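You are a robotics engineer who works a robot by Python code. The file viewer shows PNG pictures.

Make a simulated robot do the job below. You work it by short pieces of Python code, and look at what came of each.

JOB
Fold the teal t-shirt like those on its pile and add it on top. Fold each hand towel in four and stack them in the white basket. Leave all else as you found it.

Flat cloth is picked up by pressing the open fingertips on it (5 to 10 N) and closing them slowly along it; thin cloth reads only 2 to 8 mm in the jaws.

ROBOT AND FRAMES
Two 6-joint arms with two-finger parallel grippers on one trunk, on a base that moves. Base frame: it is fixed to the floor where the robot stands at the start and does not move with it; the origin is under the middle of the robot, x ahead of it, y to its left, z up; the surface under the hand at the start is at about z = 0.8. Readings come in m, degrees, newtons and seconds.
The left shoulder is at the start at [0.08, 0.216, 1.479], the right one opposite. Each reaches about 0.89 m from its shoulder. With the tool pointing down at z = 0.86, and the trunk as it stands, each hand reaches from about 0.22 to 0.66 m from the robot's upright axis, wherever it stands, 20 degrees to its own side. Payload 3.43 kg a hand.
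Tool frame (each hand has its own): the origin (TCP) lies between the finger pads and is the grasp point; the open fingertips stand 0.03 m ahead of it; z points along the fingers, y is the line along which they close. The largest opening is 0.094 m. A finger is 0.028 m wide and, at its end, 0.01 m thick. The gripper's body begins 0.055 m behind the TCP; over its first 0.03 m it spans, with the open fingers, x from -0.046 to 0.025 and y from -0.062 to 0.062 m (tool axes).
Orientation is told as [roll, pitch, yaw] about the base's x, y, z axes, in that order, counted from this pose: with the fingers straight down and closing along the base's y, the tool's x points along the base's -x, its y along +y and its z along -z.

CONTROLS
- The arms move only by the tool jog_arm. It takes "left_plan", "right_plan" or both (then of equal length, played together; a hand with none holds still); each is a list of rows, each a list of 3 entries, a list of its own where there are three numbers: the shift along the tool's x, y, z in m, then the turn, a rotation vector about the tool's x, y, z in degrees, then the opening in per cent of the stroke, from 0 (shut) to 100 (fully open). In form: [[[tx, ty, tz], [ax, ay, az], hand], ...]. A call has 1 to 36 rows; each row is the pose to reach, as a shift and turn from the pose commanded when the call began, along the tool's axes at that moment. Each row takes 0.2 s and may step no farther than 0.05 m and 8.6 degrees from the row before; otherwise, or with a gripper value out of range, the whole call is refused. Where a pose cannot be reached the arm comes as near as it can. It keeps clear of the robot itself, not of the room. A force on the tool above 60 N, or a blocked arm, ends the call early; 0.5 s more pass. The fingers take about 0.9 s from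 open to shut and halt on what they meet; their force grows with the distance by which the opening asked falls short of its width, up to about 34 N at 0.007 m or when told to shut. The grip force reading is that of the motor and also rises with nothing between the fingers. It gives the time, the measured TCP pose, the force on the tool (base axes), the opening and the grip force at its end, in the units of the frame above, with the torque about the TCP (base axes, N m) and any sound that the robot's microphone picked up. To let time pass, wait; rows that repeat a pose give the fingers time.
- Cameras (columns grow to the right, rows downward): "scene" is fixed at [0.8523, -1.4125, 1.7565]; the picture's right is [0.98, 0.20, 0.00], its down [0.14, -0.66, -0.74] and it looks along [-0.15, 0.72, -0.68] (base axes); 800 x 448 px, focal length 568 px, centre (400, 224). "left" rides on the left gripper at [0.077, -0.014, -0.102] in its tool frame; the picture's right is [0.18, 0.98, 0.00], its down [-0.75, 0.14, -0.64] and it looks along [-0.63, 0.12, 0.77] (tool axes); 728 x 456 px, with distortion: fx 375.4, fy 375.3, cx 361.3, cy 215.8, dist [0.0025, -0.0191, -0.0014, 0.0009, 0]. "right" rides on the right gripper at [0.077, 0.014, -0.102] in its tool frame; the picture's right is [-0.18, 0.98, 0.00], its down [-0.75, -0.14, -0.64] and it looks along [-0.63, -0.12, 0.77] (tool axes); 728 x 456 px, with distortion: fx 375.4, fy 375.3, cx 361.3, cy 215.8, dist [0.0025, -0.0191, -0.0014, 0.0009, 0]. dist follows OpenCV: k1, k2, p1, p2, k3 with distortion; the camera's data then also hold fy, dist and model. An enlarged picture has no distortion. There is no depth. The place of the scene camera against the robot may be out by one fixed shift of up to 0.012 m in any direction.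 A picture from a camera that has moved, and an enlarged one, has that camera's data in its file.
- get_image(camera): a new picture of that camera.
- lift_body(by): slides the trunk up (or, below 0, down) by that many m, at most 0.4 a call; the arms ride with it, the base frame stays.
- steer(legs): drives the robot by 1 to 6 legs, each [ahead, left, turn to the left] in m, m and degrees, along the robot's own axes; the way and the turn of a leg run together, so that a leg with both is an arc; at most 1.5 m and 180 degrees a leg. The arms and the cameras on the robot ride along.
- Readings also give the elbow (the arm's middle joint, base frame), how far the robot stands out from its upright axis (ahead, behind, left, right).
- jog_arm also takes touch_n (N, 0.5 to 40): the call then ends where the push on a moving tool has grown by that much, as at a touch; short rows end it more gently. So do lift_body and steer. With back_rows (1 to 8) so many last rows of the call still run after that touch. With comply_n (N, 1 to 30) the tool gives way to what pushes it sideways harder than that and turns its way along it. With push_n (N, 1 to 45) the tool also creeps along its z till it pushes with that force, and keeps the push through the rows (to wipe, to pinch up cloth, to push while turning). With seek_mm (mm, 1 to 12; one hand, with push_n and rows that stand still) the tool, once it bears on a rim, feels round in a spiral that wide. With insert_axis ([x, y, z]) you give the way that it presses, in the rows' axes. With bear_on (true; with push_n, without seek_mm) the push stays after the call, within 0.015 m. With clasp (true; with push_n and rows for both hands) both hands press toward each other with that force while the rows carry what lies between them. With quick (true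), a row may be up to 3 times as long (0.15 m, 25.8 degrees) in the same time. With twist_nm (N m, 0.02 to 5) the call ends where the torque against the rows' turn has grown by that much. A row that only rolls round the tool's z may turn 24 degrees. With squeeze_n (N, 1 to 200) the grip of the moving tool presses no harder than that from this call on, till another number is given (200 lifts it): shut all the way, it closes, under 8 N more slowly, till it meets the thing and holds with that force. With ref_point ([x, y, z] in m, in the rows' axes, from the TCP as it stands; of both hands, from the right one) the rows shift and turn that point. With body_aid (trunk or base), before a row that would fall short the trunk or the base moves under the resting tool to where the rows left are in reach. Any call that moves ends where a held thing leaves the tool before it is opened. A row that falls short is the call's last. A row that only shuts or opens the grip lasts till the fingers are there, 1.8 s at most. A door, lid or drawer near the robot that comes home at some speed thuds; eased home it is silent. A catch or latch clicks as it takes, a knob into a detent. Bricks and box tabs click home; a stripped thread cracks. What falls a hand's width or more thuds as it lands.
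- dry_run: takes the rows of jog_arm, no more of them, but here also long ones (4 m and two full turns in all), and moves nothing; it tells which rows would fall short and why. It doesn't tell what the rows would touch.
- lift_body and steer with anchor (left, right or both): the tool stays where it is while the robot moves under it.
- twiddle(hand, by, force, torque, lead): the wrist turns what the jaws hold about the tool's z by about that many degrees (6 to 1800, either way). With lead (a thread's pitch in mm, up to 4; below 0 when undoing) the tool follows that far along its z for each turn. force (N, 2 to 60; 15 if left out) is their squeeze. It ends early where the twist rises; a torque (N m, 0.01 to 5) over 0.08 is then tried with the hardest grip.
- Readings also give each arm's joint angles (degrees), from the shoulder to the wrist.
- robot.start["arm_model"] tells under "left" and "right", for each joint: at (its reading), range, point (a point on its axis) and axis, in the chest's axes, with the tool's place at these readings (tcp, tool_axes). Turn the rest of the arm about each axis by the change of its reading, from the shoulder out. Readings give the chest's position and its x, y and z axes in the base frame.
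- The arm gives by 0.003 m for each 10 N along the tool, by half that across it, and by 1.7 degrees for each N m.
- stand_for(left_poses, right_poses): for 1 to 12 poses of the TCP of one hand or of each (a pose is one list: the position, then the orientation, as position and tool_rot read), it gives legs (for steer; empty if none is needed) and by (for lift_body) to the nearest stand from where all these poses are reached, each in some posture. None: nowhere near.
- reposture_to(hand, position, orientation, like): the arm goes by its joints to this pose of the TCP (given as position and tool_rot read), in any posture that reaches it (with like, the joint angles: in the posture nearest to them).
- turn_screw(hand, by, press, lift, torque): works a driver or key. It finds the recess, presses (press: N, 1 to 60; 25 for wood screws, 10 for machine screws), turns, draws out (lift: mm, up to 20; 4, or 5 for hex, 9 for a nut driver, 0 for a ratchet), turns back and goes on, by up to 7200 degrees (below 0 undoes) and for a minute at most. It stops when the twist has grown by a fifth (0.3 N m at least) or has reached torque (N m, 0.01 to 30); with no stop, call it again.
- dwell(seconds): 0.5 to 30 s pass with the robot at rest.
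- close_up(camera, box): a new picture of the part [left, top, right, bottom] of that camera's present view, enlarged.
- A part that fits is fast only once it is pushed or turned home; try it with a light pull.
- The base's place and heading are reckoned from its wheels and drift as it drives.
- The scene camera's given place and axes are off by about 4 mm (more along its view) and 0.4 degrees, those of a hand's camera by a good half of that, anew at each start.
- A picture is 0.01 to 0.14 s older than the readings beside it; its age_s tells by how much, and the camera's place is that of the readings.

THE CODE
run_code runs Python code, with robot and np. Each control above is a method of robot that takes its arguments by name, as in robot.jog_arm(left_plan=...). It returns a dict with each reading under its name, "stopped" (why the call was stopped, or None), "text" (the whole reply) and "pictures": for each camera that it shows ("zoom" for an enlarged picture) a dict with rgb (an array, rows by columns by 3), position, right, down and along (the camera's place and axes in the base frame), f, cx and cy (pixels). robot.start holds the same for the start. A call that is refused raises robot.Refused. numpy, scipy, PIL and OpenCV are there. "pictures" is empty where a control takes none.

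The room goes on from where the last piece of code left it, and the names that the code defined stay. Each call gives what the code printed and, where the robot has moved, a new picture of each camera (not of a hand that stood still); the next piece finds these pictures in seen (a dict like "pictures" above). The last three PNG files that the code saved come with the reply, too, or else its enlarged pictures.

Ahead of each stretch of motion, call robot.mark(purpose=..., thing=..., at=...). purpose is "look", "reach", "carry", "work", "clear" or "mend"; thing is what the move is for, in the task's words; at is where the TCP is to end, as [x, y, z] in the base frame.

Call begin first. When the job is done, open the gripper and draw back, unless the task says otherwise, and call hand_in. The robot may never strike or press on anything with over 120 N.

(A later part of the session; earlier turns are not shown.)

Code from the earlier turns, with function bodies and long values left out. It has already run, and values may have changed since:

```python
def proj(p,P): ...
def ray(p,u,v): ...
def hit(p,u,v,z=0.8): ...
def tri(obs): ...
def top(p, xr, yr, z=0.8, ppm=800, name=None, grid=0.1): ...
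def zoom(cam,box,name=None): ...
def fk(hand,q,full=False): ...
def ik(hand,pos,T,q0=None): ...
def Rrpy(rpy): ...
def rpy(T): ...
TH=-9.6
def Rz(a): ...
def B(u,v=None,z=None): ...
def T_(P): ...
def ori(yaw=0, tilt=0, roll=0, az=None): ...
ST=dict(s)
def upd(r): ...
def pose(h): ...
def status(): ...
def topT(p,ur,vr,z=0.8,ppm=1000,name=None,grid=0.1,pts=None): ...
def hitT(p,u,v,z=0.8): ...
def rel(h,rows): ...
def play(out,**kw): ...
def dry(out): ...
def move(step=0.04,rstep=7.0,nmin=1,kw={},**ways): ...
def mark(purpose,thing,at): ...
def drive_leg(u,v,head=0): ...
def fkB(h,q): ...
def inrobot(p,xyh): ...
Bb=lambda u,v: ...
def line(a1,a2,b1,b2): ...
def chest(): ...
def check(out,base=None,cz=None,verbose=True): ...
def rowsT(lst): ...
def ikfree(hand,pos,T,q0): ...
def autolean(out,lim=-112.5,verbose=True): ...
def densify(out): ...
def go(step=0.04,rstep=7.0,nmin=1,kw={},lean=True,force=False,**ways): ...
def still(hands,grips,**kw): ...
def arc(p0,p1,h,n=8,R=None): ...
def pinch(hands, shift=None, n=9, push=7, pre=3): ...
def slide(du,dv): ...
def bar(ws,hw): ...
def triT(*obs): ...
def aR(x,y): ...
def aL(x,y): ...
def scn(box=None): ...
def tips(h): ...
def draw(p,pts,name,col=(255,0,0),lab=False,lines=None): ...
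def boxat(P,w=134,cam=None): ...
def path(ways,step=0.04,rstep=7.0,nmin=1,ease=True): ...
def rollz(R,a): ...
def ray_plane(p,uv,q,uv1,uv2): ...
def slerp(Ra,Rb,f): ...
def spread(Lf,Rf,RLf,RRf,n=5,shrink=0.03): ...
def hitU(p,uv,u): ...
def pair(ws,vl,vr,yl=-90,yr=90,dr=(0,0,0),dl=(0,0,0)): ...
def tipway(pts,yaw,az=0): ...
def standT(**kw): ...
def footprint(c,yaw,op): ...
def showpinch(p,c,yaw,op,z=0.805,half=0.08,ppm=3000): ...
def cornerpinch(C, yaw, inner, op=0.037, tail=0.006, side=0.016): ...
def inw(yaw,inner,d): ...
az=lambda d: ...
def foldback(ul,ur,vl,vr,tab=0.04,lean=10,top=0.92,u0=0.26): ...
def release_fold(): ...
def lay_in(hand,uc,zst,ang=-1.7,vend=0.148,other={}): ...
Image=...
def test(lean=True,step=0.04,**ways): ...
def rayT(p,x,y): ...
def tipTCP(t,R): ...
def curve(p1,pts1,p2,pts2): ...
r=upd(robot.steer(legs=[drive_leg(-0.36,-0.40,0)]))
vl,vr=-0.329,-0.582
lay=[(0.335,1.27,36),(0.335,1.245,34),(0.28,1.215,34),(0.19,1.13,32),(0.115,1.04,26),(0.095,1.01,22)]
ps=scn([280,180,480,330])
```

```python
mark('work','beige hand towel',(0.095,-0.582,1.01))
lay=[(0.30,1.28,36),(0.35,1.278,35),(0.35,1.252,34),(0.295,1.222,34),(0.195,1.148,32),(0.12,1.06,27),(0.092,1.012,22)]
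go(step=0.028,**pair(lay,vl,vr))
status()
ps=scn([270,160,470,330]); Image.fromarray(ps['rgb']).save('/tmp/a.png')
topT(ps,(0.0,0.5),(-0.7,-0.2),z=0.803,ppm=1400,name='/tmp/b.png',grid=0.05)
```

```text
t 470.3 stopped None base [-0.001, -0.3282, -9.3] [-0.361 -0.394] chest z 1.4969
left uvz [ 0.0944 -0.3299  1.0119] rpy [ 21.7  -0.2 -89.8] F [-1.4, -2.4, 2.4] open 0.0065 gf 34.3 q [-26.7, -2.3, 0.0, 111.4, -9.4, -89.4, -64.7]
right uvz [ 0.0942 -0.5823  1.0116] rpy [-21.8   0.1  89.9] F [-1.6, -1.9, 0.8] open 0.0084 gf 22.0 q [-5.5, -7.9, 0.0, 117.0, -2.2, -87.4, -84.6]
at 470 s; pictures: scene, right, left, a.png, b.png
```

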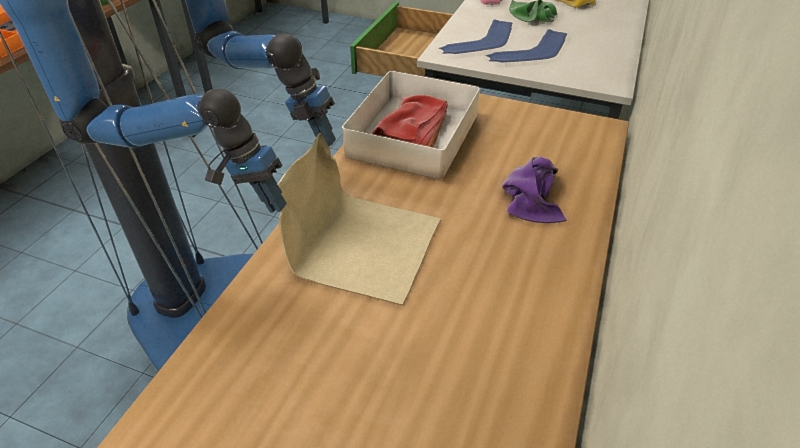

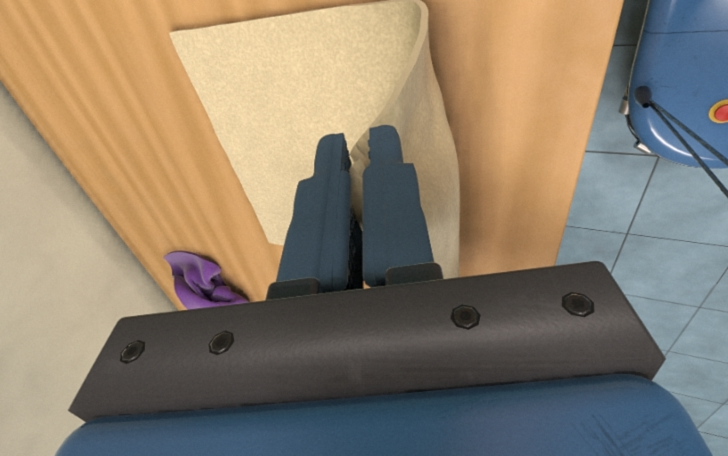

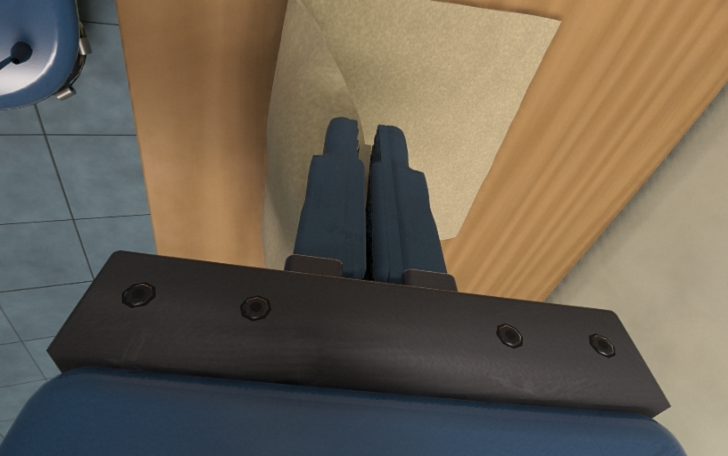

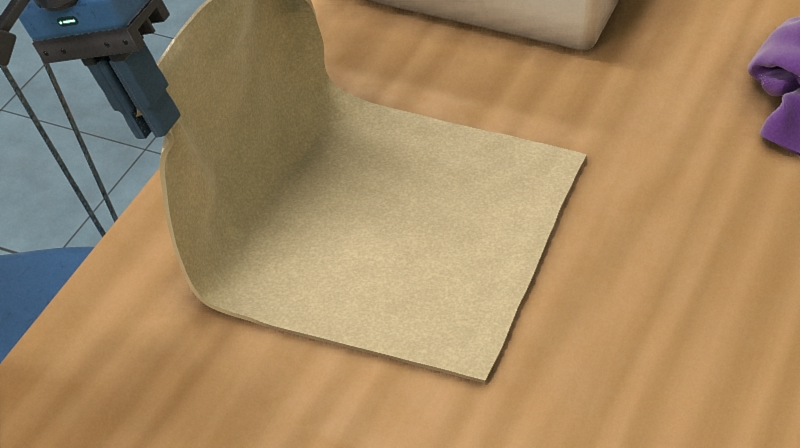

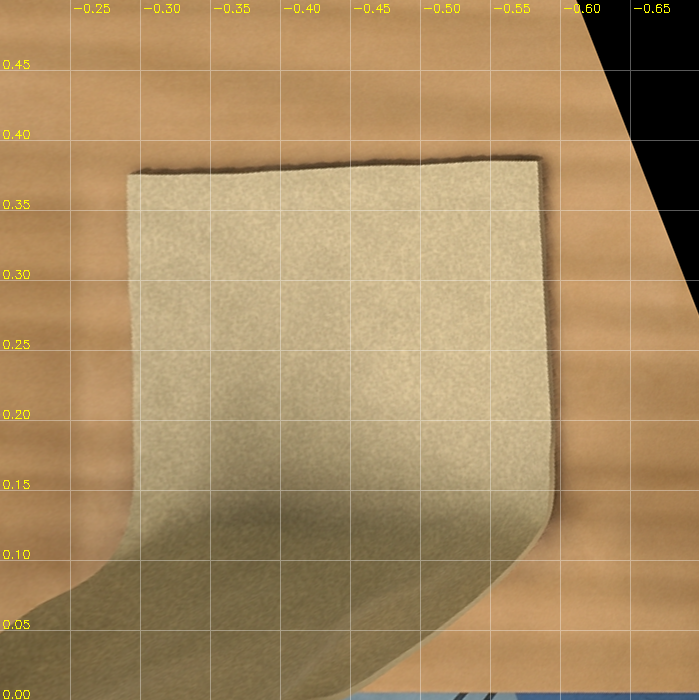

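```python
pl=robot.get_image(camera='left')['pictures']['left']; pr=robot.get_image(camera='right')['pictures']['right']
CL=hitT(pl,561,20,0.804); CR=hitT(pr,170,33,0.804); print(CL,CR,hitT(pl,455,238,0.804),hitT(pr,268,243,0.804))
print('side',hitT(pl,432,0,0.804),hitT(pr,380,2,0.804))
def foldfwd(CL,CR,dl=0.014,dr=0.014,tabl=0.035,tabr=0.035,lean=12):
    W={}
    for h,C,dv,tab,yaw in(('left',CL,-dl,tabl,-90),('right',CR,dr,tabr,90)):
        e=C[0]-tab; v=C[1]+dv
        W[h]=tipway([((e-0.17,v-0.003,0.975),20),((e-0.085,v-0.002,0.925),16),((e-0.025,v,0.875),14),((e+0.008,v,0.84),lean),((e,v,0.816),lean)],yaw)
    return W
W=foldfwd(CL,CR); out=test(step=0.025,lean=False,**W)
z1=zoom('right',[300,100,440,220],'/tmp/a.png'); z2=zoom('left',[300,100,440,220],'/tmp/b.png')
ps2=scn([250,110,350,230]); Image.fromarray(ps2['rgb']).save('/tmp/c.png')
```

```text
[ 0.38568536 -0.30349823  0.804     ] [ 0.38517154 -0.59738217  0.804     ] [ 0.38480113 -0.60040138  0.804     ] [ 0.38884849 -0.3020144   0.804     ]
side [ 0.23529909 -0.30287022  0.804     ] [ 0.15984081 -0.60036116  0.804     ]
15 left hand would fall short: row 12, 13, 14, 15 (row 12: the arm is stretched; short by 0.024 m and 1.0 degrees; the last pose is in reach with the trunk moved by -0.25 m; with body_aid the robot looks for a place from which the rows are in reach)
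right hand would fall short: row 12, 13, 14, 15 (row 12: the arm is stretched; short by 0.01 m and 0.0 degrees; the last pose is in reach with the trunk
at 471 s; pictures: scene, a.png, b.png, c.png
```

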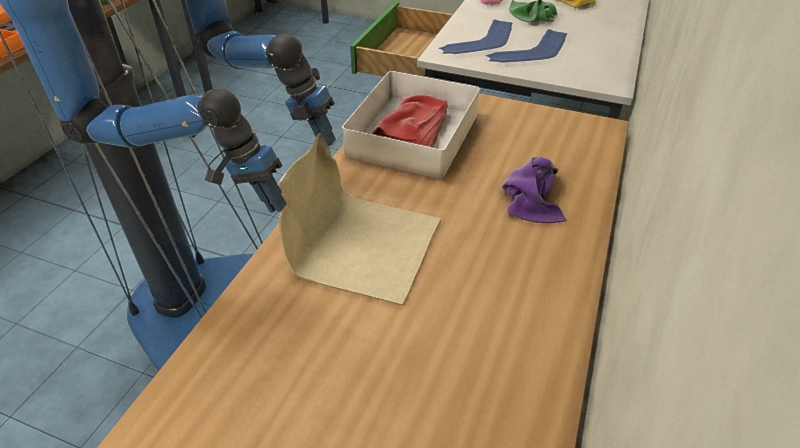

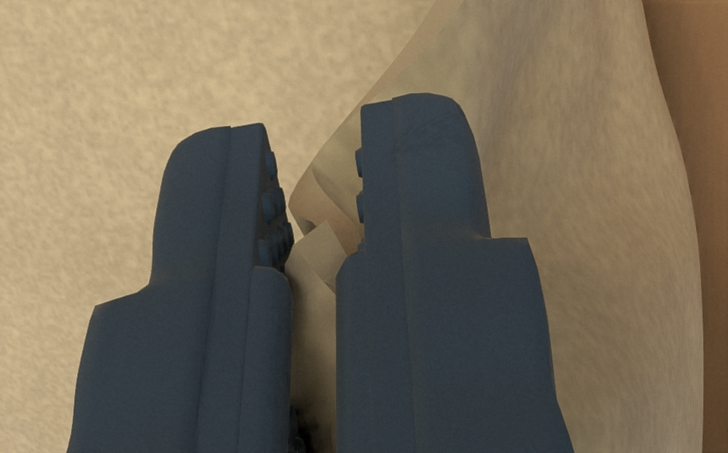

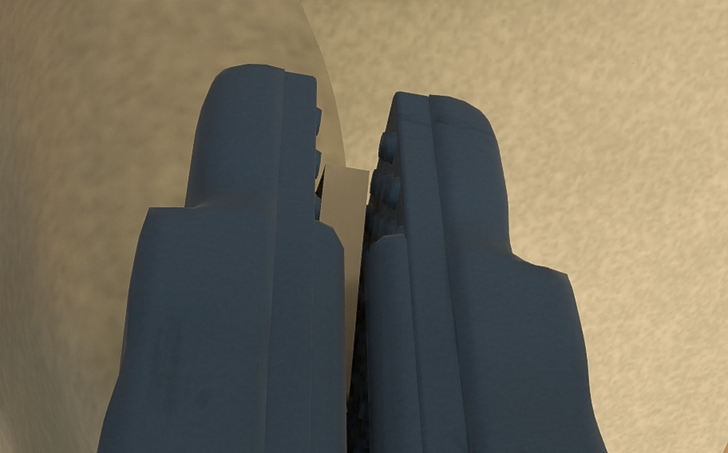

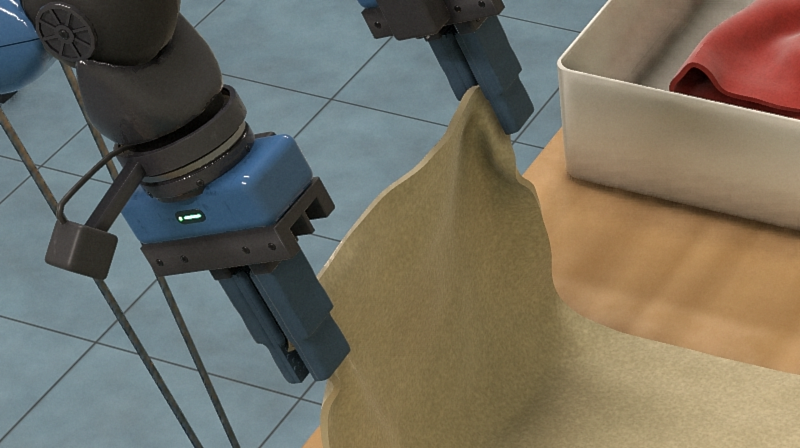

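```python
def foldfwd(CL,CR,dl=0.016,dr=0.016,tabl=0.02,tabr=0.03,lean=0):
    W={}
    for h,C,dv,tab,yaw in(('left',CL,-dl,tabl,-90),('right',CR,dr,tabr,90)):
        e=C[0]-tab; v=C[1]+dv
        W[h]=tipway([((e-0.07,v,0.935),14),((e-0.02,v,0.88),7+lean/2),((e+0.008,v,0.84),lean),((e,v,0.816),lean)],yaw)
    return W
for ln in (0,4,8):
    W=foldfwd(CL,CR,lean=ln)
    check({h:[(B(p),R) for p,R in w] for h,w in W.items()},base=(-0.22,-0.42,0))
```

```text
left err [0, 0, 0, 0] min elbow z 1.14 q [-13.  43.   0.  12.   0. -56. -77.]
right err [0, 0, 0, 0] min elbow z 1.14 q [ -6.  31.   0.  37.   0. -68. -84.]
left err [0, 0, 0, 0] min elbow z 1.14 q [-13.  33.   0.  33.  -1. -62. -76.]
right err [0, 0, 0, 0] min elbow z 1.14 q [ -6.  26.   0.  45.  -0. -67. -83.]
left err [0, 0, 0, 0] min elbow z 1.14 q [-14.  28.   0.  42.  -2. -62. -75.]
right err [0, 0, 0, 0] min elbow z 1.14 q [ -7.  22.   0.  51.  -1. -65. -83.]
at 471 s; pictures: none, as the robot has not moved
```

```python
mark('work','beige hand towel',(0.355,-0.581,0.846))
r=slide(0.14,0); status()
pl=robot.get_image(camera='left')['pictures']['left']; pr=robot.get_image(camera='right')['pictures']['right']
Image.fromarray(np.hstack([topT(pl,(0.05,0.45),(-0.68,-0.22),z=0.804,ppm=1200,grid=0.05),topT(pr,(0.05,0.45),(-0.68,-0.22),z=0.804,ppm=1200,grid=0.05)])).save('/tmp/a.png')
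```

```text
t 473.1 stopped None base [0.133, -0.3521, -9.6] [-0.225 -0.395] chest z 1.4969
left uvz [ 0.2294 -0.3307  1.0124] rpy [ 21.9  -0.2 -89.9] F [-0.2, -1.7, 0.9] open 0.0065 gf 33.9 q [-26.7, -2.3, 0.0, 111.3, -9.4, -89.3, -64.7]
right uvz [ 0.2292 -0.5832  1.0129] rpy [-22.    0.1  89.8] F [0.2, -0.8, 0.7] open 0.0084 gf 20.8 q [-5.5, -7.8, 0.0, 117.0, -2.2, -87.4, -84.7]
at 473 s; pictures: scene, right, left, a.png
```

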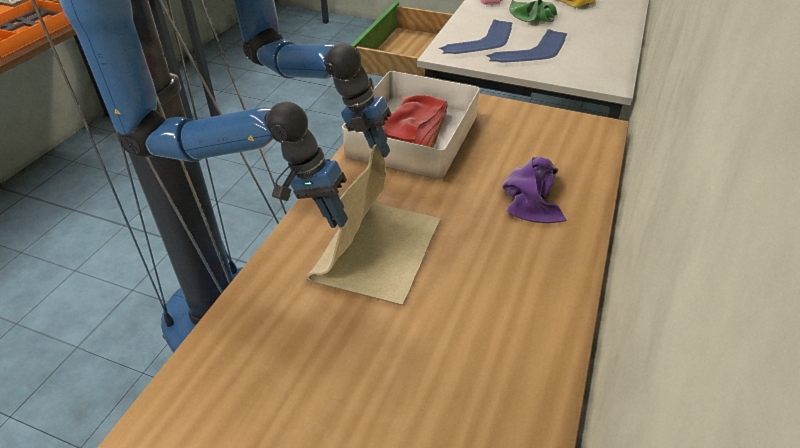

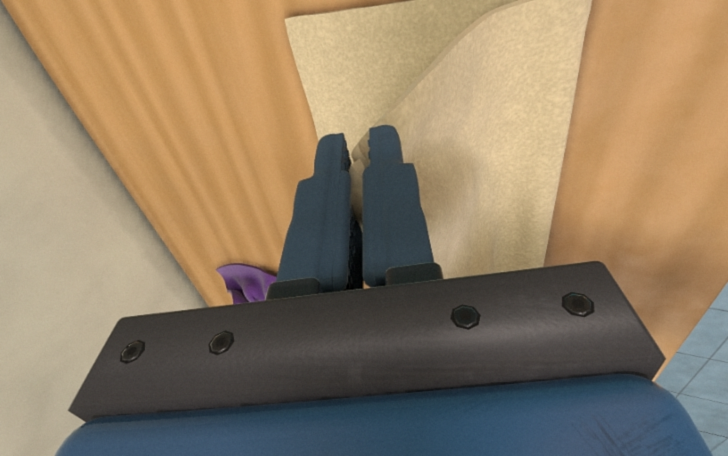

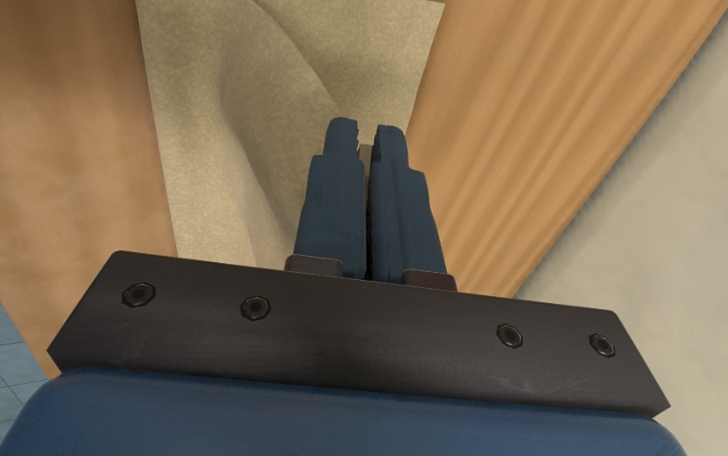

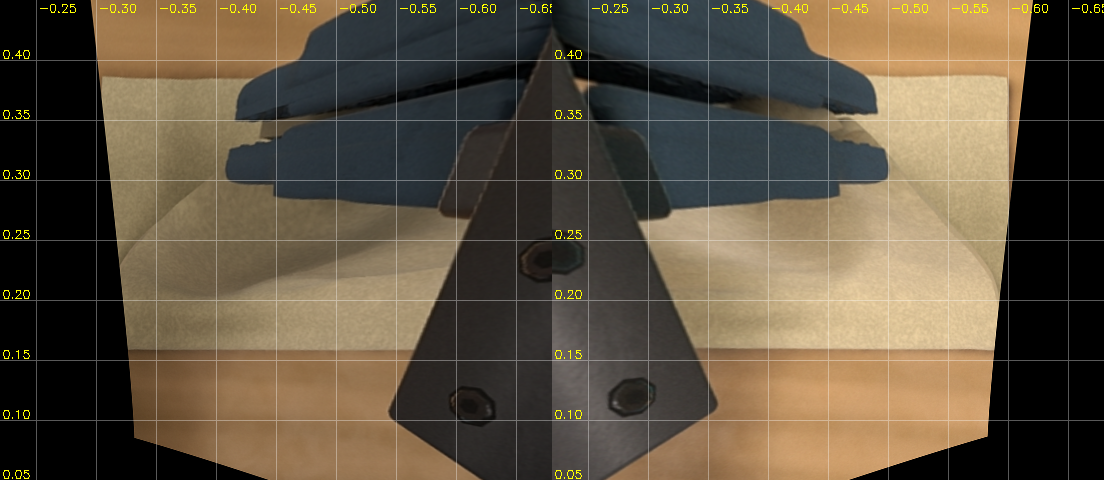

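```python
CL=hitT(pl,446,4,0.804); CR=hitT(pr,285,19,0.804); print(CL,CR)
W=foldfwd(CL,CR,dl=0.017,dr=0.016,tabl=0.018,tabr=0.026,lean=5)
go(step=0.022,lean=False,**W)
status()
ps=scn([290,170,470,320]); Image.fromarray(ps['rgb']).save('/tmp/a.png')
```

```text
[ 0.38666592 -0.30562188  0.804     ] [ 0.3846887  -0.59805296  0.804     ]
t 477.2 stopped None base [0.1329, -0.3521, -9.6] [-0.225 -0.395] chest z 1.497
left uvz [ 0.368  -0.3224  0.8445] rpy [  5.   -0.1 -89.9] F [-2.3, -2.1, 2.7] open 0.0062 gf 34.3 q [-16.1, 38.8, 0.0, 21.6, -1.6, -55.5, -72.9]
right uvz [ 0.3581 -0.5821  0.8449] rpy [-5.   0.1 90. ] F [0.0, 0.5, 3.1] open 0.0084 gf 21.7 q [-3.4, 27.1, 0.0, 43.2, -0.4, -65.3, -86.3]
at 477 s; pictures: scene, right, left, a.png
```

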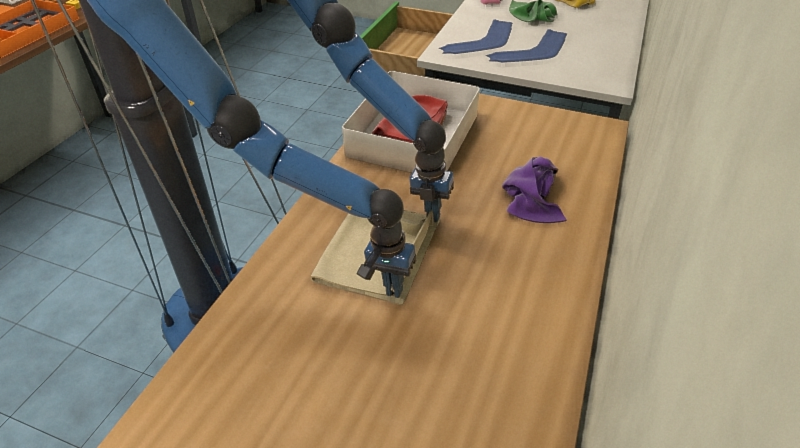

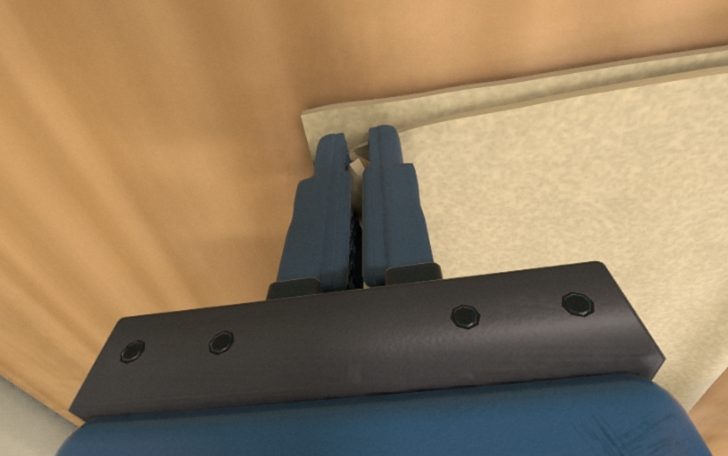

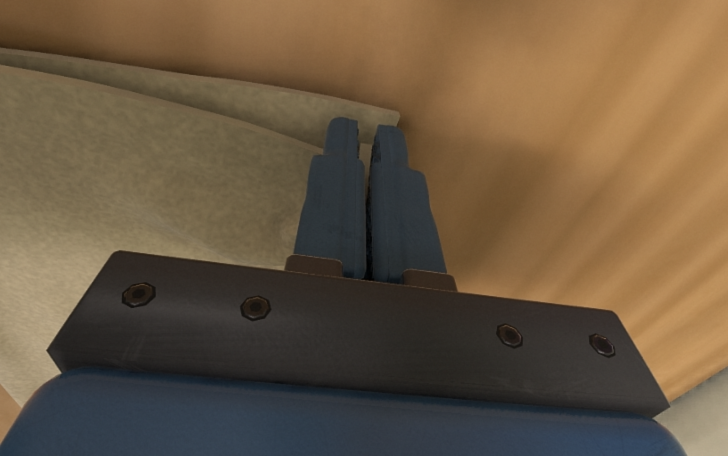

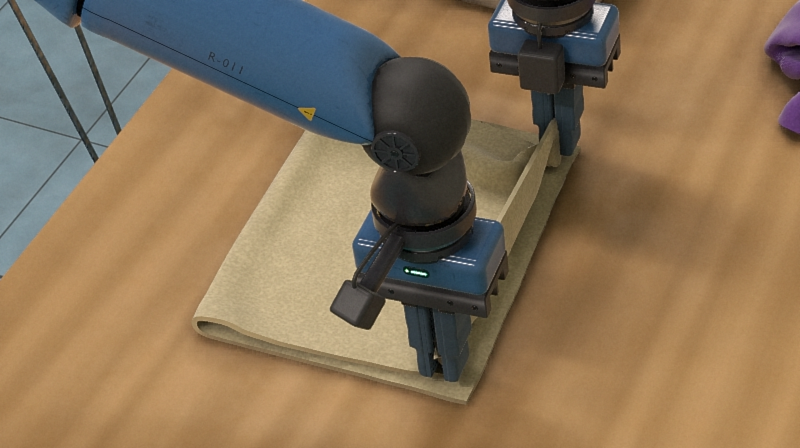

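```python
mark('clear','beige hand towel',(0.37,-0.58,0.93))
L0=T_(pose('left')[0]);R0_=T_(pose('right')[0])
def relw(P,yaw): return [(P+[0.003,0,0.001],ori(yaw,6,az=0),25),(P+[0.012,0,0.003],ori(yaw,8,az=0),52),(P+[0.016,0,0.03],ori(yaw,8,az=0),55)]
go(left=relw(L0,-90),right=relw(R0_,90),step=0.007,lean=False)
go(left=[((0.37,-0.335,0.94),ori(-100,2,az=0),70)],right=[((0.345,-0.575,0.94),ori(80,2,az=0),70)],step=0.03,lean=False)
status()
ps=scn([290,170,470,320]); Image.fromarray(ps['rgb']).save('/tmp/a.png')
```

```text
t 480.4 stopped None base [0.1329, -0.3521, -9.6] [-0.225 -0.395] chest z 1.4969
left uvz [ 0.3701 -0.3345  0.9404] rpy [   1.9    0.2 -100.4] F [0.7, -1.4, 0.4] open 0.066 gf 0.0 q [-16.9, 30.3, 0.0, 56.1, -0.4, -84.5, -83.4]
right uvz [ 0.3443 -0.5757  0.9407] rpy [-1.7 -0.5 80. ] F [-2.0, -0.3, 1.8] open 0.066 gf 0.1 q [-4.1, 20.8, 0.0, 71.2, 0.0, -90.3, -75.8]
at 480 s; pictures: scene, right, left, a.png
```

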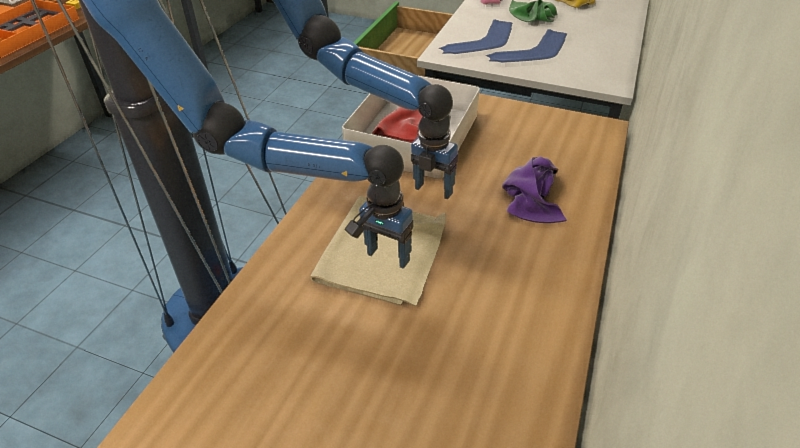

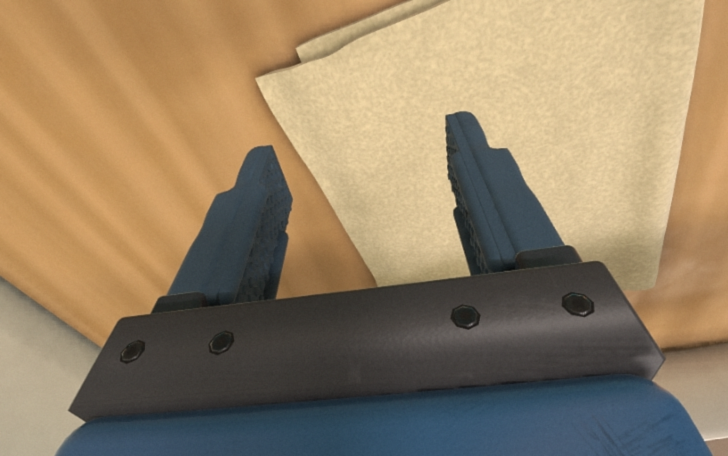

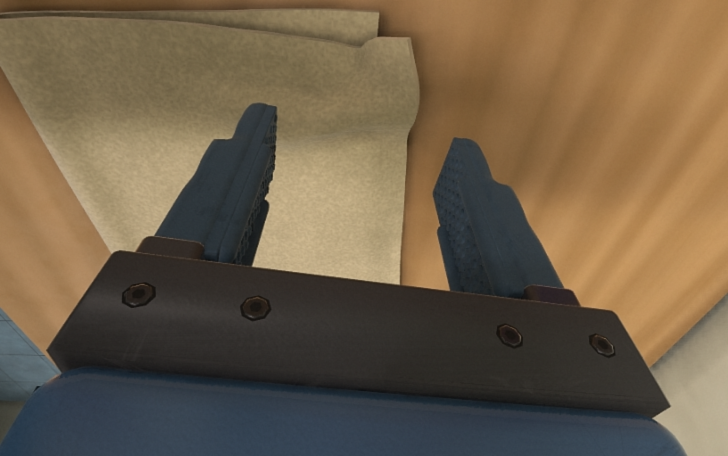

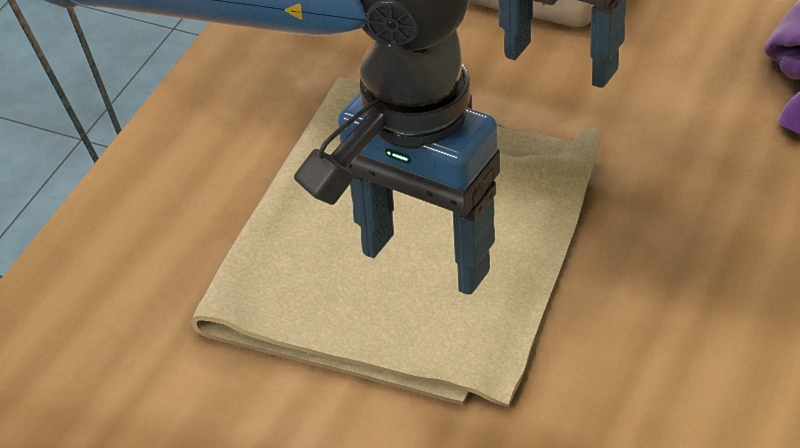

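```python
pl=robot.get_image(camera='left')['pictures']['left']; pr=robot.get_image(camera='right')['pictures']['right']
print('L bottom',hitT(pl,379,12,0.804).round(3),'L top',hitT(pl,411,38,0.812).round(3),'R bottom',hitT(pr,296,48,0.804).round(3),'R top',hitT(pr,256,77,0.808).round(3),'fold',hitT(pr,654,288,0.81).round(3),hitT(pr,703,0,0.81).round(3),hitT(pl,0,15,0.81).round(3))
v0=-0.453
Wp=dict(left=[((0.375,-0.39,0.955),ori(-135),72),((0.345,v0,0.955),ori(-180),72)],right=[((0.26,-0.53,0.955),ori(40),72),((0.215,v0,0.955),ori(0),72)])
out=test(step=0.04,**Wp); check(out)
```

```text
L bottom [ 0.385 -0.305  0.804] L top [ 0.404 -0.317  0.812] R bottom [ 0.383 -0.599  0.804] R top [ 0.414 -0.593  0.808] fold [ 0.161 -0.288  0.81 ] [ 0.163 -0.548  0.81 ] [ 0.175 -0.302  0.81 ]
14 every row is in reach
left err [0, 0, 0, 0, 0, 0, 0, 0, 0, 0, 0, 0, 0, 0] min elbow z 1.21 q [ -29.   37.    0.   47.    0.  -84. -151.]
right err [0, 0, 0, 0, 0, 0, 0, 0, 0, 0, 0, 0, 0, 0] min elbow z 1.14 q [ -24.    6.    0.   95.   -0. -100.   24.]
at 480 s; pictures: scene
```

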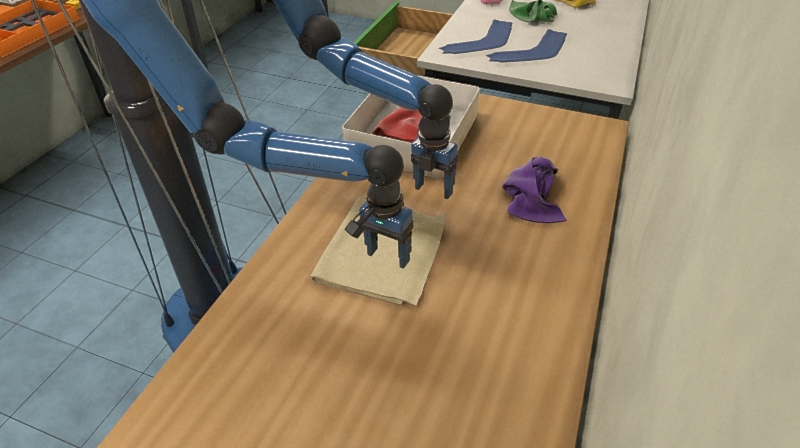

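```python
def links(h,P,R,cz=None,base=None,q=None):
    if base is None: c,A=chest()
    else: c=B(base[0],base[1],0)+[0,0,ST['chest position'][2]]; A=Rz(TH+base[2])
    if cz: c=np.array([c[0],c[1],cz])
    q=np.array(ST[h+'_joint angles']) if q is None else q
    q,e=ik(h,A.T@(P-c),A.T@R,q); J=fk(h,q,True)[2]
    return [T_(c+A@np.array(J[k])) for k in (3,5)]+[T_(P)],q,e
def segd(a,b,c,d):
    s=np.linspace(0,1,30)[:,None]; X=a+(b-a)*s; Y=c+(d-c)*s
    return np.linalg.norm(X[:,None]-Y[None],axis=2).min()
def armgap(out,**k):
    ql=qr=None; res=[]
    for (Pl,Rl,*_),(Pr,Rr,*_) in zip(out['left'],out['right']):
        L,ql,el=links('left',Pl,Rl,q=ql,**k); R_,qr,er=links('right',Pr,Rr,q=qr,**k)
        res.append([segd(L[0],L[1],R_[0],R_[1]),min(segd(L[0],L[1],R_[1],R_[2]),segd(L[1],L[2],R_[0],R_[1])),segd(L[1],L[2],R_[1],R_[2]),max(el,er)])
    return np.array(res).round(3)
Wp=dict(left=[((0.38,-0.39,0.955),ori(-135),72),((0.35,v0,0.955),ori(-180),72)],right=[((0.25,-0.54,0.955),ori(40),72),((0.21,v0,0.955),ori(0),72)])
out=path(Wp,0.04,8,1); print(armgap(out))
fin={'left':[(B(0.35,v0,0.838),ori(-180))],'right':[(B(0.21,v0,0.838),ori(0))]}
fin={h:out[h]+fin[h] for h in fin}
for cz in (1.44,1.42,1.40): print(cz,armgap(fin,cz=cz)[-1])
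```

```text
[[0.238 0.238 0.237 0.   ]
 [0.228 0.228 0.227 0.   ]
 [0.219 0.219 0.219 0.   ]
 [0.209 0.209 0.211 0.   ]
 [0.197 0.197 0.204 0.   ]
 [0.183 0.183 0.195 0.   ]
 [0.167 0.167 0.185 0.   ]
 [0.149 0.149 0.174 0.   ]
 [0.129 0.129 0.163 0.   ]
 [0.107 0.107 0.152 0.   ]
 [0.084 0.084 0.143 0.   ]
 [0.074 0.074 0.14  0.   ]]
1.44 [0.097 0.097 0.135 4.326]
1.42 [0.086 0.086 0.14  0.   ]
1.4 [0.079 0.079 0.14  0.   ]
at 480 s; pictures: none, as the robot has not moved
```

```python
for base,cz in [((-0.18,-0.30,0),1.40),((-0.18,-0.27,0),1.36),((-0.2,-0.28,-20),1.43),((-0.19,-0.25,-25),1.43),((-0.19,-0.25,-25),1.47),((-0.18,-0.22,-30),1.46),((-0.18,-0.28,-25),1.497)]:
    g=armgap(fin,cz=cz,base=base); print(base,cz,g[-2],g[-1])
```

```text
(-0.18, -0.3, 0) 1.4 [ 0.099  0.099  0.14  15.622] [0.102 0.102 0.14  0.   ]
(-0.18, -0.27, 0) 1.36 [ 0.117  0.117  0.14  37.031] [0.1  0.1  0.14 0.  ]
(-0.2, -0.28, -20) 1.43 [0.092 0.092 0.14  0.   ] [0.098 0.098 0.14  0.   ]
(-0.19, -0.25, -25) 1.43 [0.098 0.097 0.14  0.   ] [0.102 0.102 0.14  0.   ]
(-0.19, -0.25, -25) 1.47 [0.097 0.097 0.14  0.   ] [0.11 0.11 0.14 0.  ]
(-0.18, -0.22, -30) 1.46 [0.103 0.103 0.14  0.   ] [0.11 0.11 0.14 0.  ]
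(-0.18, -0.28, -25) 1.497 [0.095 0.095 0.14  0.   ] [0.109 0.109 0.14  0.   ]
at 480 s; pictures: none, as the robot has not moved
```

```python
print({k:v for k,v in ST.items() if 'stand' in k or 'out' in k})
fin2={'left':out['left'][:-1]+[(B(0.35,v0,0.94),ori(-180,1,az=180)),(B(0.35,v0,0.838),ori(-180,1,az=180))],'right':out['right'][:-1]+[(B(0.208,v0,0.94),ori(0,3,az=0)),(B(0.208,v0,0.838),ori(0,3,az=0))]}
for base,cz in [((-0.225,-0.25,-25),1.43),((-0.225,-0.25,-25),1.41),((-0.22,-0.22,-30),1.42),((-0.22,-0.24,-30),1.43),((-0.215,-0.22,-35),1.44)]:
    g=armgap(fin2,cz=cz,base=base); print(base,cz,g[-2],g[-1])
```

```text
{'stands out': [0.64, 0.34, 0.38, 0.37], "right joints allow a turn about the tool's z of": [240.0, -90.0], "left joints allow a turn about the tool's z of": [90.0, -250.0], 'right hand out of reach, approached as far as the arm can': 'row 7 (row 7: the arm is stretched; short by 0.0 m and 0.0 degrees)'}
(-0.225, -0.25, -25) 1.43 [0.103 0.103 0.142 0.   ] [0.115 0.115 0.142 0.   ]
(-0.225, -0.25, -25) 1.41 [0.103 0.103 0.142 0.   ] [0.11  0.11  0.142 0.   ]
(-0.22, -0.22, -30) 1.42 [0.108 0.108 0.142 0.   ] [0.115 0.115 0.142 0.   ]
(-0.22, -0.24, -30) 1.43 [0.105 0.105 0.142 0.   ] [0.112 0.112 0.142 0.   ]
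(-0.215, -0.22, -35) 1.44 [0.108 0.108 0.142 0.   ] [0.115 0.115 0.142 0.   ]
at 480 s; pictures: none, as the robot has not moved
```

```python
mark('reach','beige hand towel',(0.208,v0,0.84))
r=upd(robot.steer(legs=[drive_leg(-0.22,-0.23,-30)])); print(r['stopped']); status()
Wp=dict(left=[((0.345,-0.46,0.945),ori(-155),72),((0.35,v0,0.945),ori(-180,1,az=180),72)],right=[((0.185,-0.56,0.945),ori(25,2,az=0),72),((0.208,v0,0.945),ori(0,3,az=0),72)])
out=path(Wp,0.035,8,1); g=armgap(out); print(g[:,0])
if g[:,0].min()>0.098:
    go(step=0.035,rstep=8,lean=False,**Wp); status()
pl=robot.get_image(camera='left')['pictures']['left']; pr=robot.get_image(camera='right')['pictures']['right']
Image.fromarray(np.hstack([topT(pl,(0.1,0.5),(-0.68,-0.22),z=0.808,ppm=1200,grid=0.05),topT(pr,(0.1,0.5),(-0.68,-0.22),z=0.808,ppm=1200,grid=0.05)])).save('/tmp/a.png')
```

```text
None
t 482.4 stopped None base [0.163, -0.1952, -40.2] [-0.222 -0.235] chest z 1.4969
left uvz [ 0.3243 -0.4833  0.9397] rpy [   1.8    0.3 -130.8] F [-2.5, 0.0, 1.3] open 0.066 gf 0.0 q [-16.9, 30.3, 0.0, 56.0, -0.4, -84.4, -83.4]
right uvz [ 0.1798 -0.6779  0.9392] rpy [-1.8 -0.6 49.5] F [0.2, -1.3, 2.7] open 0.066 gf 0.0 q [-4.1, 20.8, 0.0, 71.2, 0.1, -90.0, -75.8]
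[0.237 0.224 0.209 0.19  0.169 0.146 0.12  0.108]
t 484.5 stopped None base [0.1681, -0.1898, -40.4] [-0.218 -0.229] chest z 1.4969
left uvz [ 0.3505 -0.4504  0.9456] rpy [  0.2  -0.8 180. ] F [-1.6, -1.4, 1.2] open 0.066 gf 0.1 q [-12.2, 31.2, 0.0, 55.5, 0.7, -87.1, -137.3]
right uvz [ 0.2086 -0.4501  0.9461] rpy [ 0.  -3.   0.1] F [-0.1, -0.3, 0.7] open 0.066 gf 0.1 q [-31.6, 16.2, 0.0, 79.0, 0.0, -92.2, 1.1]
at 484 s; pictures: scene, right, left, a.png
```

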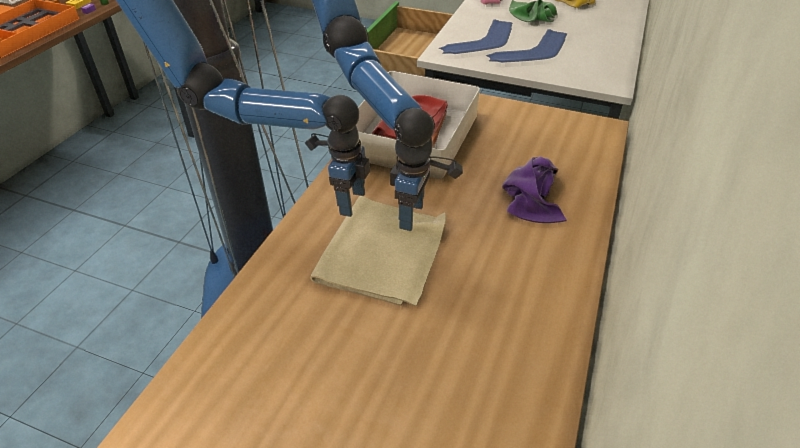

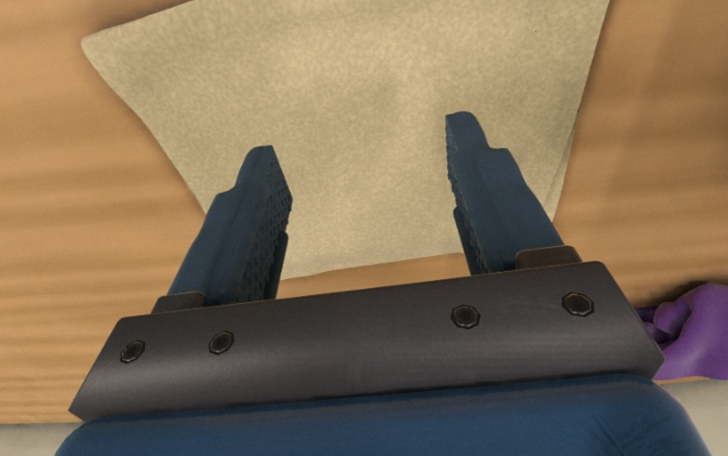

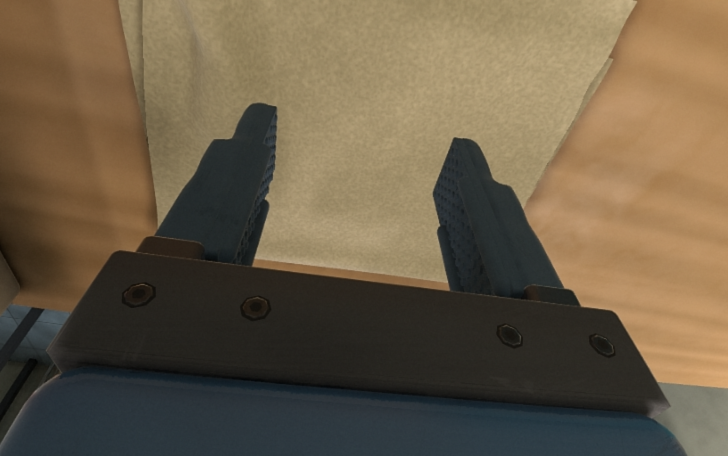

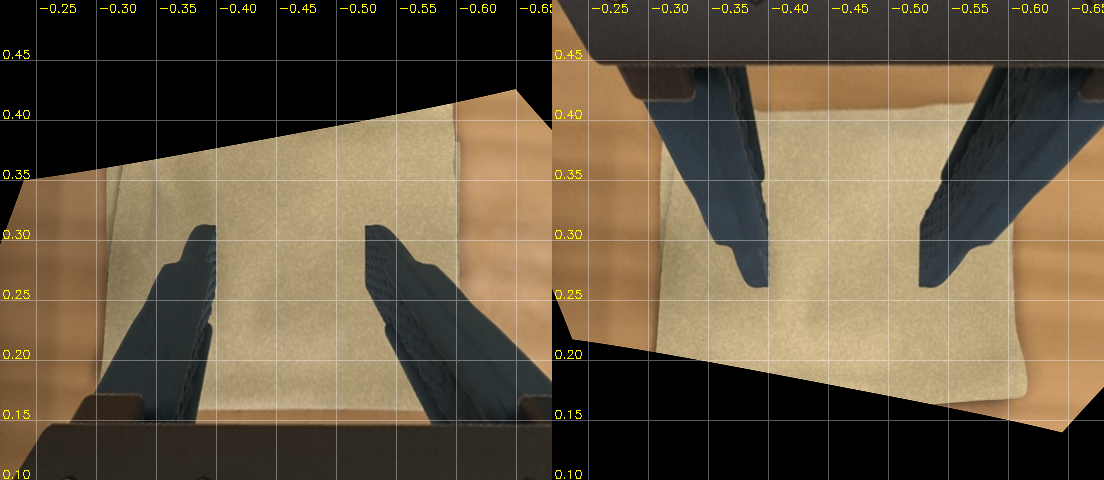

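```python
r=upd(robot.lift_body(by=-0.075))
go(left=[((0.35,-0.457,0.843),ori(-180,1,az=180),72)],right=[((0.208,-0.456,0.843),ori(0,3,az=0),72)],step=0.015,lean=False)
status()
pinch(['left','right'],None,pre=6,n=4,push=9)
status()
ps=scn([290,170,470,320]); Image.fromarray(ps['rgb']).save('/tmp/a.png')
```

```text
t 487.0 stopped None base [0.1681, -0.1899, -40.4] [-0.217 -0.229] chest z 1.4223
left uvz [ 0.3491 -0.457   0.8433] rpy [ -0.3  -1.  179.6] F [-2.0, -1.3, 1.6] open 0.066 gf 0.1 q [-12.9, 34.2, 0.0, 45.2, 0.4, -80.3, -137.0]
right uvz [ 0.2075 -0.4554  0.8427] rpy [-0.  -2.9  0. ] F [-0.9, -0.9, 2.5] open 0.066 gf 0.0 q [-30.9, 16.4, 0.0, 73.5, -0.1, -87.0, 0.5]
t 491.6 stopped None base [0.1681, -0.1898, -40.4] [-0.218 -0.229] chest z 1.4223
left uvz [ 0.3484 -0.4572  0.8373] rpy [  0.3  -1.1 179.8] F [-3.1, -0.3, 7.4] open 0.0108 gf 30.6 q [-12.7, 34.9, 0.0, 42.5, 1.0, -78.1, -137.2]
right uvz [ 0.2089 -0.4547  0.837 ] rpy [-0.2 -3.6  0.1] F [0.8, 0.2, 9.9] open 0.0079 gf 30.6 q [-31.0, 16.6, 0.0, 71.9, -0.1, -85.1, 0.4]
at 492 s; pictures: scene, right, left, a.png
```

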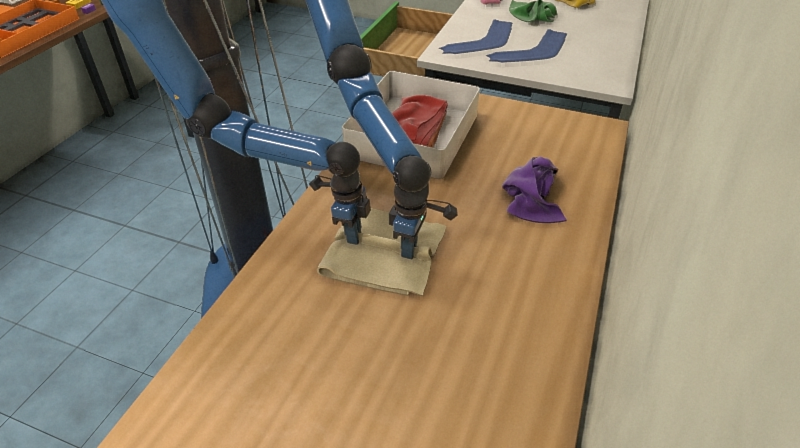

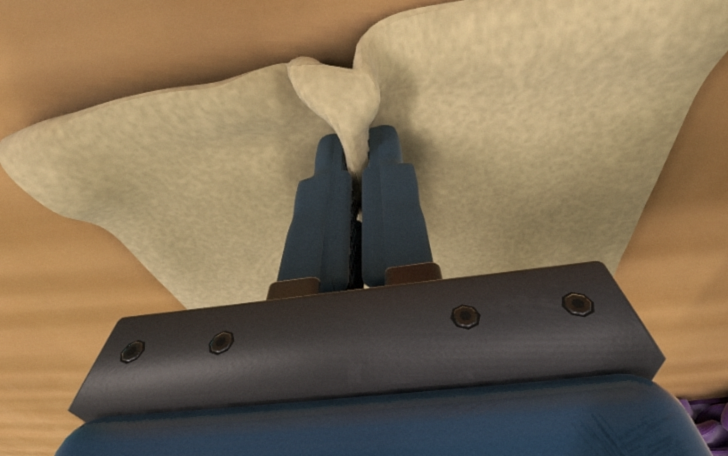

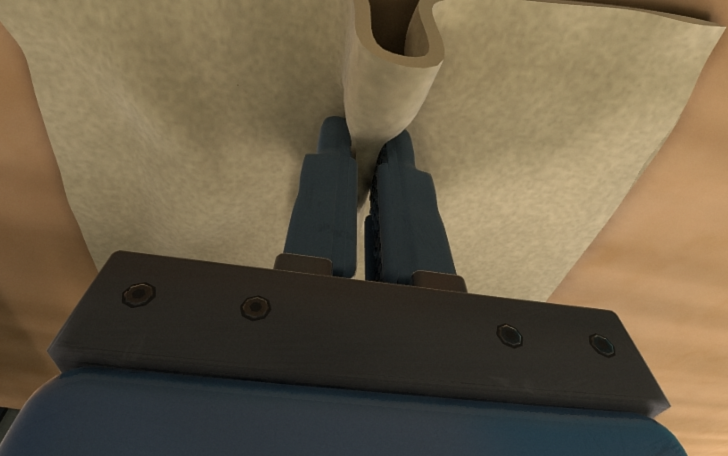

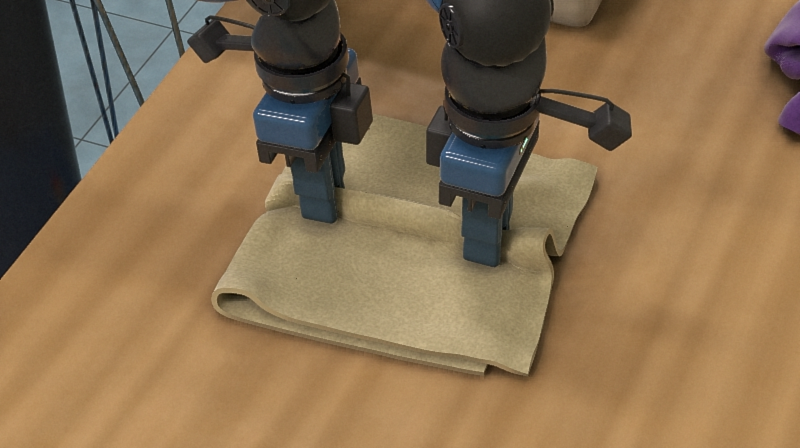

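```python
def duo(ws,half=0.0705):
    W=dict(left=[],right=[])
    for (u,v,z),phi,t in ws:
        d=np.array([np.cos(np.radians(phi)),np.sin(np.radians(phi)),0])*half; c=np.array([u,v,z])
        W['left'].append((c+d,ori(phi-180,t,az=phi-90),0)); W['right'].append((c-d,ori(phi,t,az=phi-90),0))
    return W
mark('work','beige hand towel',(0.17,-0.53,1.085))
r=upd(robot.lift_body(by=0.074)); status()
bu,bv=T_([*ST['robot x, y, heading'][:2],0])[:2]
ce=np.array([bu,bv,0])+Rz(-30.8)@np.array([0.485,0,0]); print(ce)
W=duo([((0.275,-0.456,0.975),3,0),((0.245,-0.465,1.04),30,5),((ce[0],ce[1],1.085),59.2,14)])
out=test(step=0.03,lean=False,**W); print(armgap(out)[:,0])
```

```text
t 493.1 stopped None base [0.1681, -0.1898, -40.4] [-0.218 -0.229] chest z 1.4962
left uvz [ 0.3488 -0.4565  0.9073] rpy [ 1.000e-01 -1.200e+00  1.798e+02] F [-2.2, 0.0, 0.3] open 0.0106 gf 30.1 q [-12.8, 34.8, 0.0, 42.3, 0.9, -77.8, -137.1]
right uvz [ 0.2082 -0.4561  0.906 ] rpy [-0.2 -3.3  0. ] F [-0.6, -0.4, 1.1] open 0.0079 gf 30.7 q [-30.9, 16.5, 0.0, 71.5, -0.2, -84.6, 0.5]
[ 0.19908706 -0.4776253   0.        ]
12 every row is in reach
[0.109 0.104 0.103 0.109 0.119 0.129 0.136 0.14  0.141 0.141 0.141 0.141]
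at 493 s; pictures: scene, right, left
```

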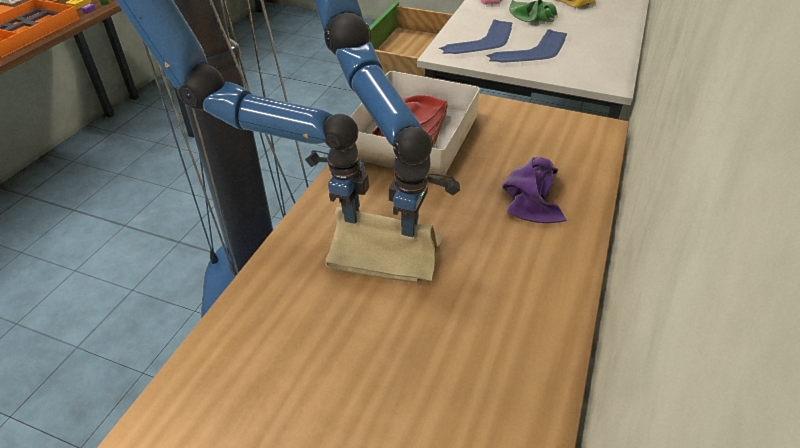

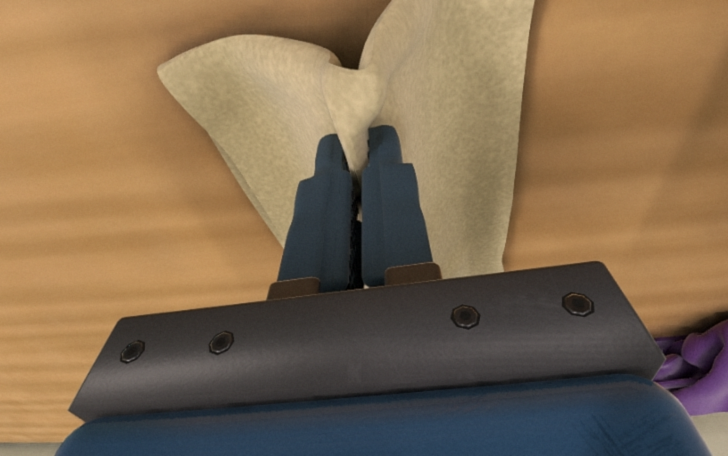

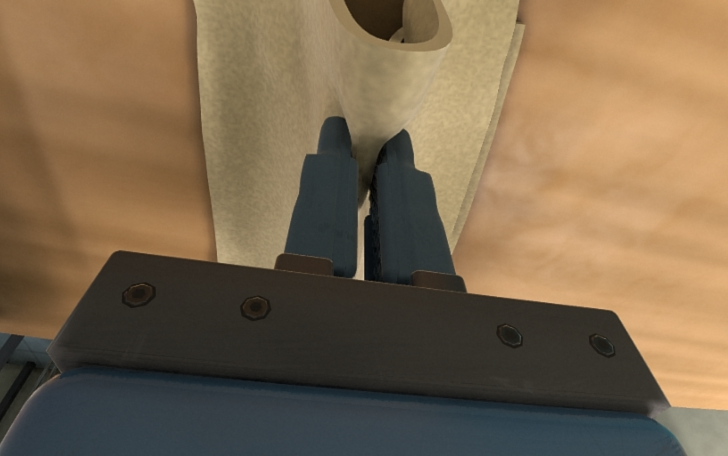

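```python
go(step=0.03,lean=False,**W); status()
ps=scn([270,110,450,280]); Image.fromarray(ps['rgb']).save('/tmp/a.png')
```

```text
t 496.0 stopped None base [0.1681, -0.1898, -40.4] [-0.218 -0.229] chest z 1.4962
left uvz [ 0.2358 -0.4176  1.0852] rpy [ 1.380e+01 -1.000e-01 -1.211e+02] F [-2.9, -2.5, 0.2] open 0.0101 gf 28.1 q [-22.1, 9.5, 0.0, 113.1, -5.3, -109.5, -70.8]
right uvz [ 0.1647 -0.5383  1.0851] rpy [-13.5   0.   59. ] F [1.1, 2.0, -0.5] open 0.0077 gf 30.5 q [-22.3, 9.7, 0.0, 112.8, -5.6, -110.0, -69.6]
at 496 s; pictures: scene, right, left, a.png
```

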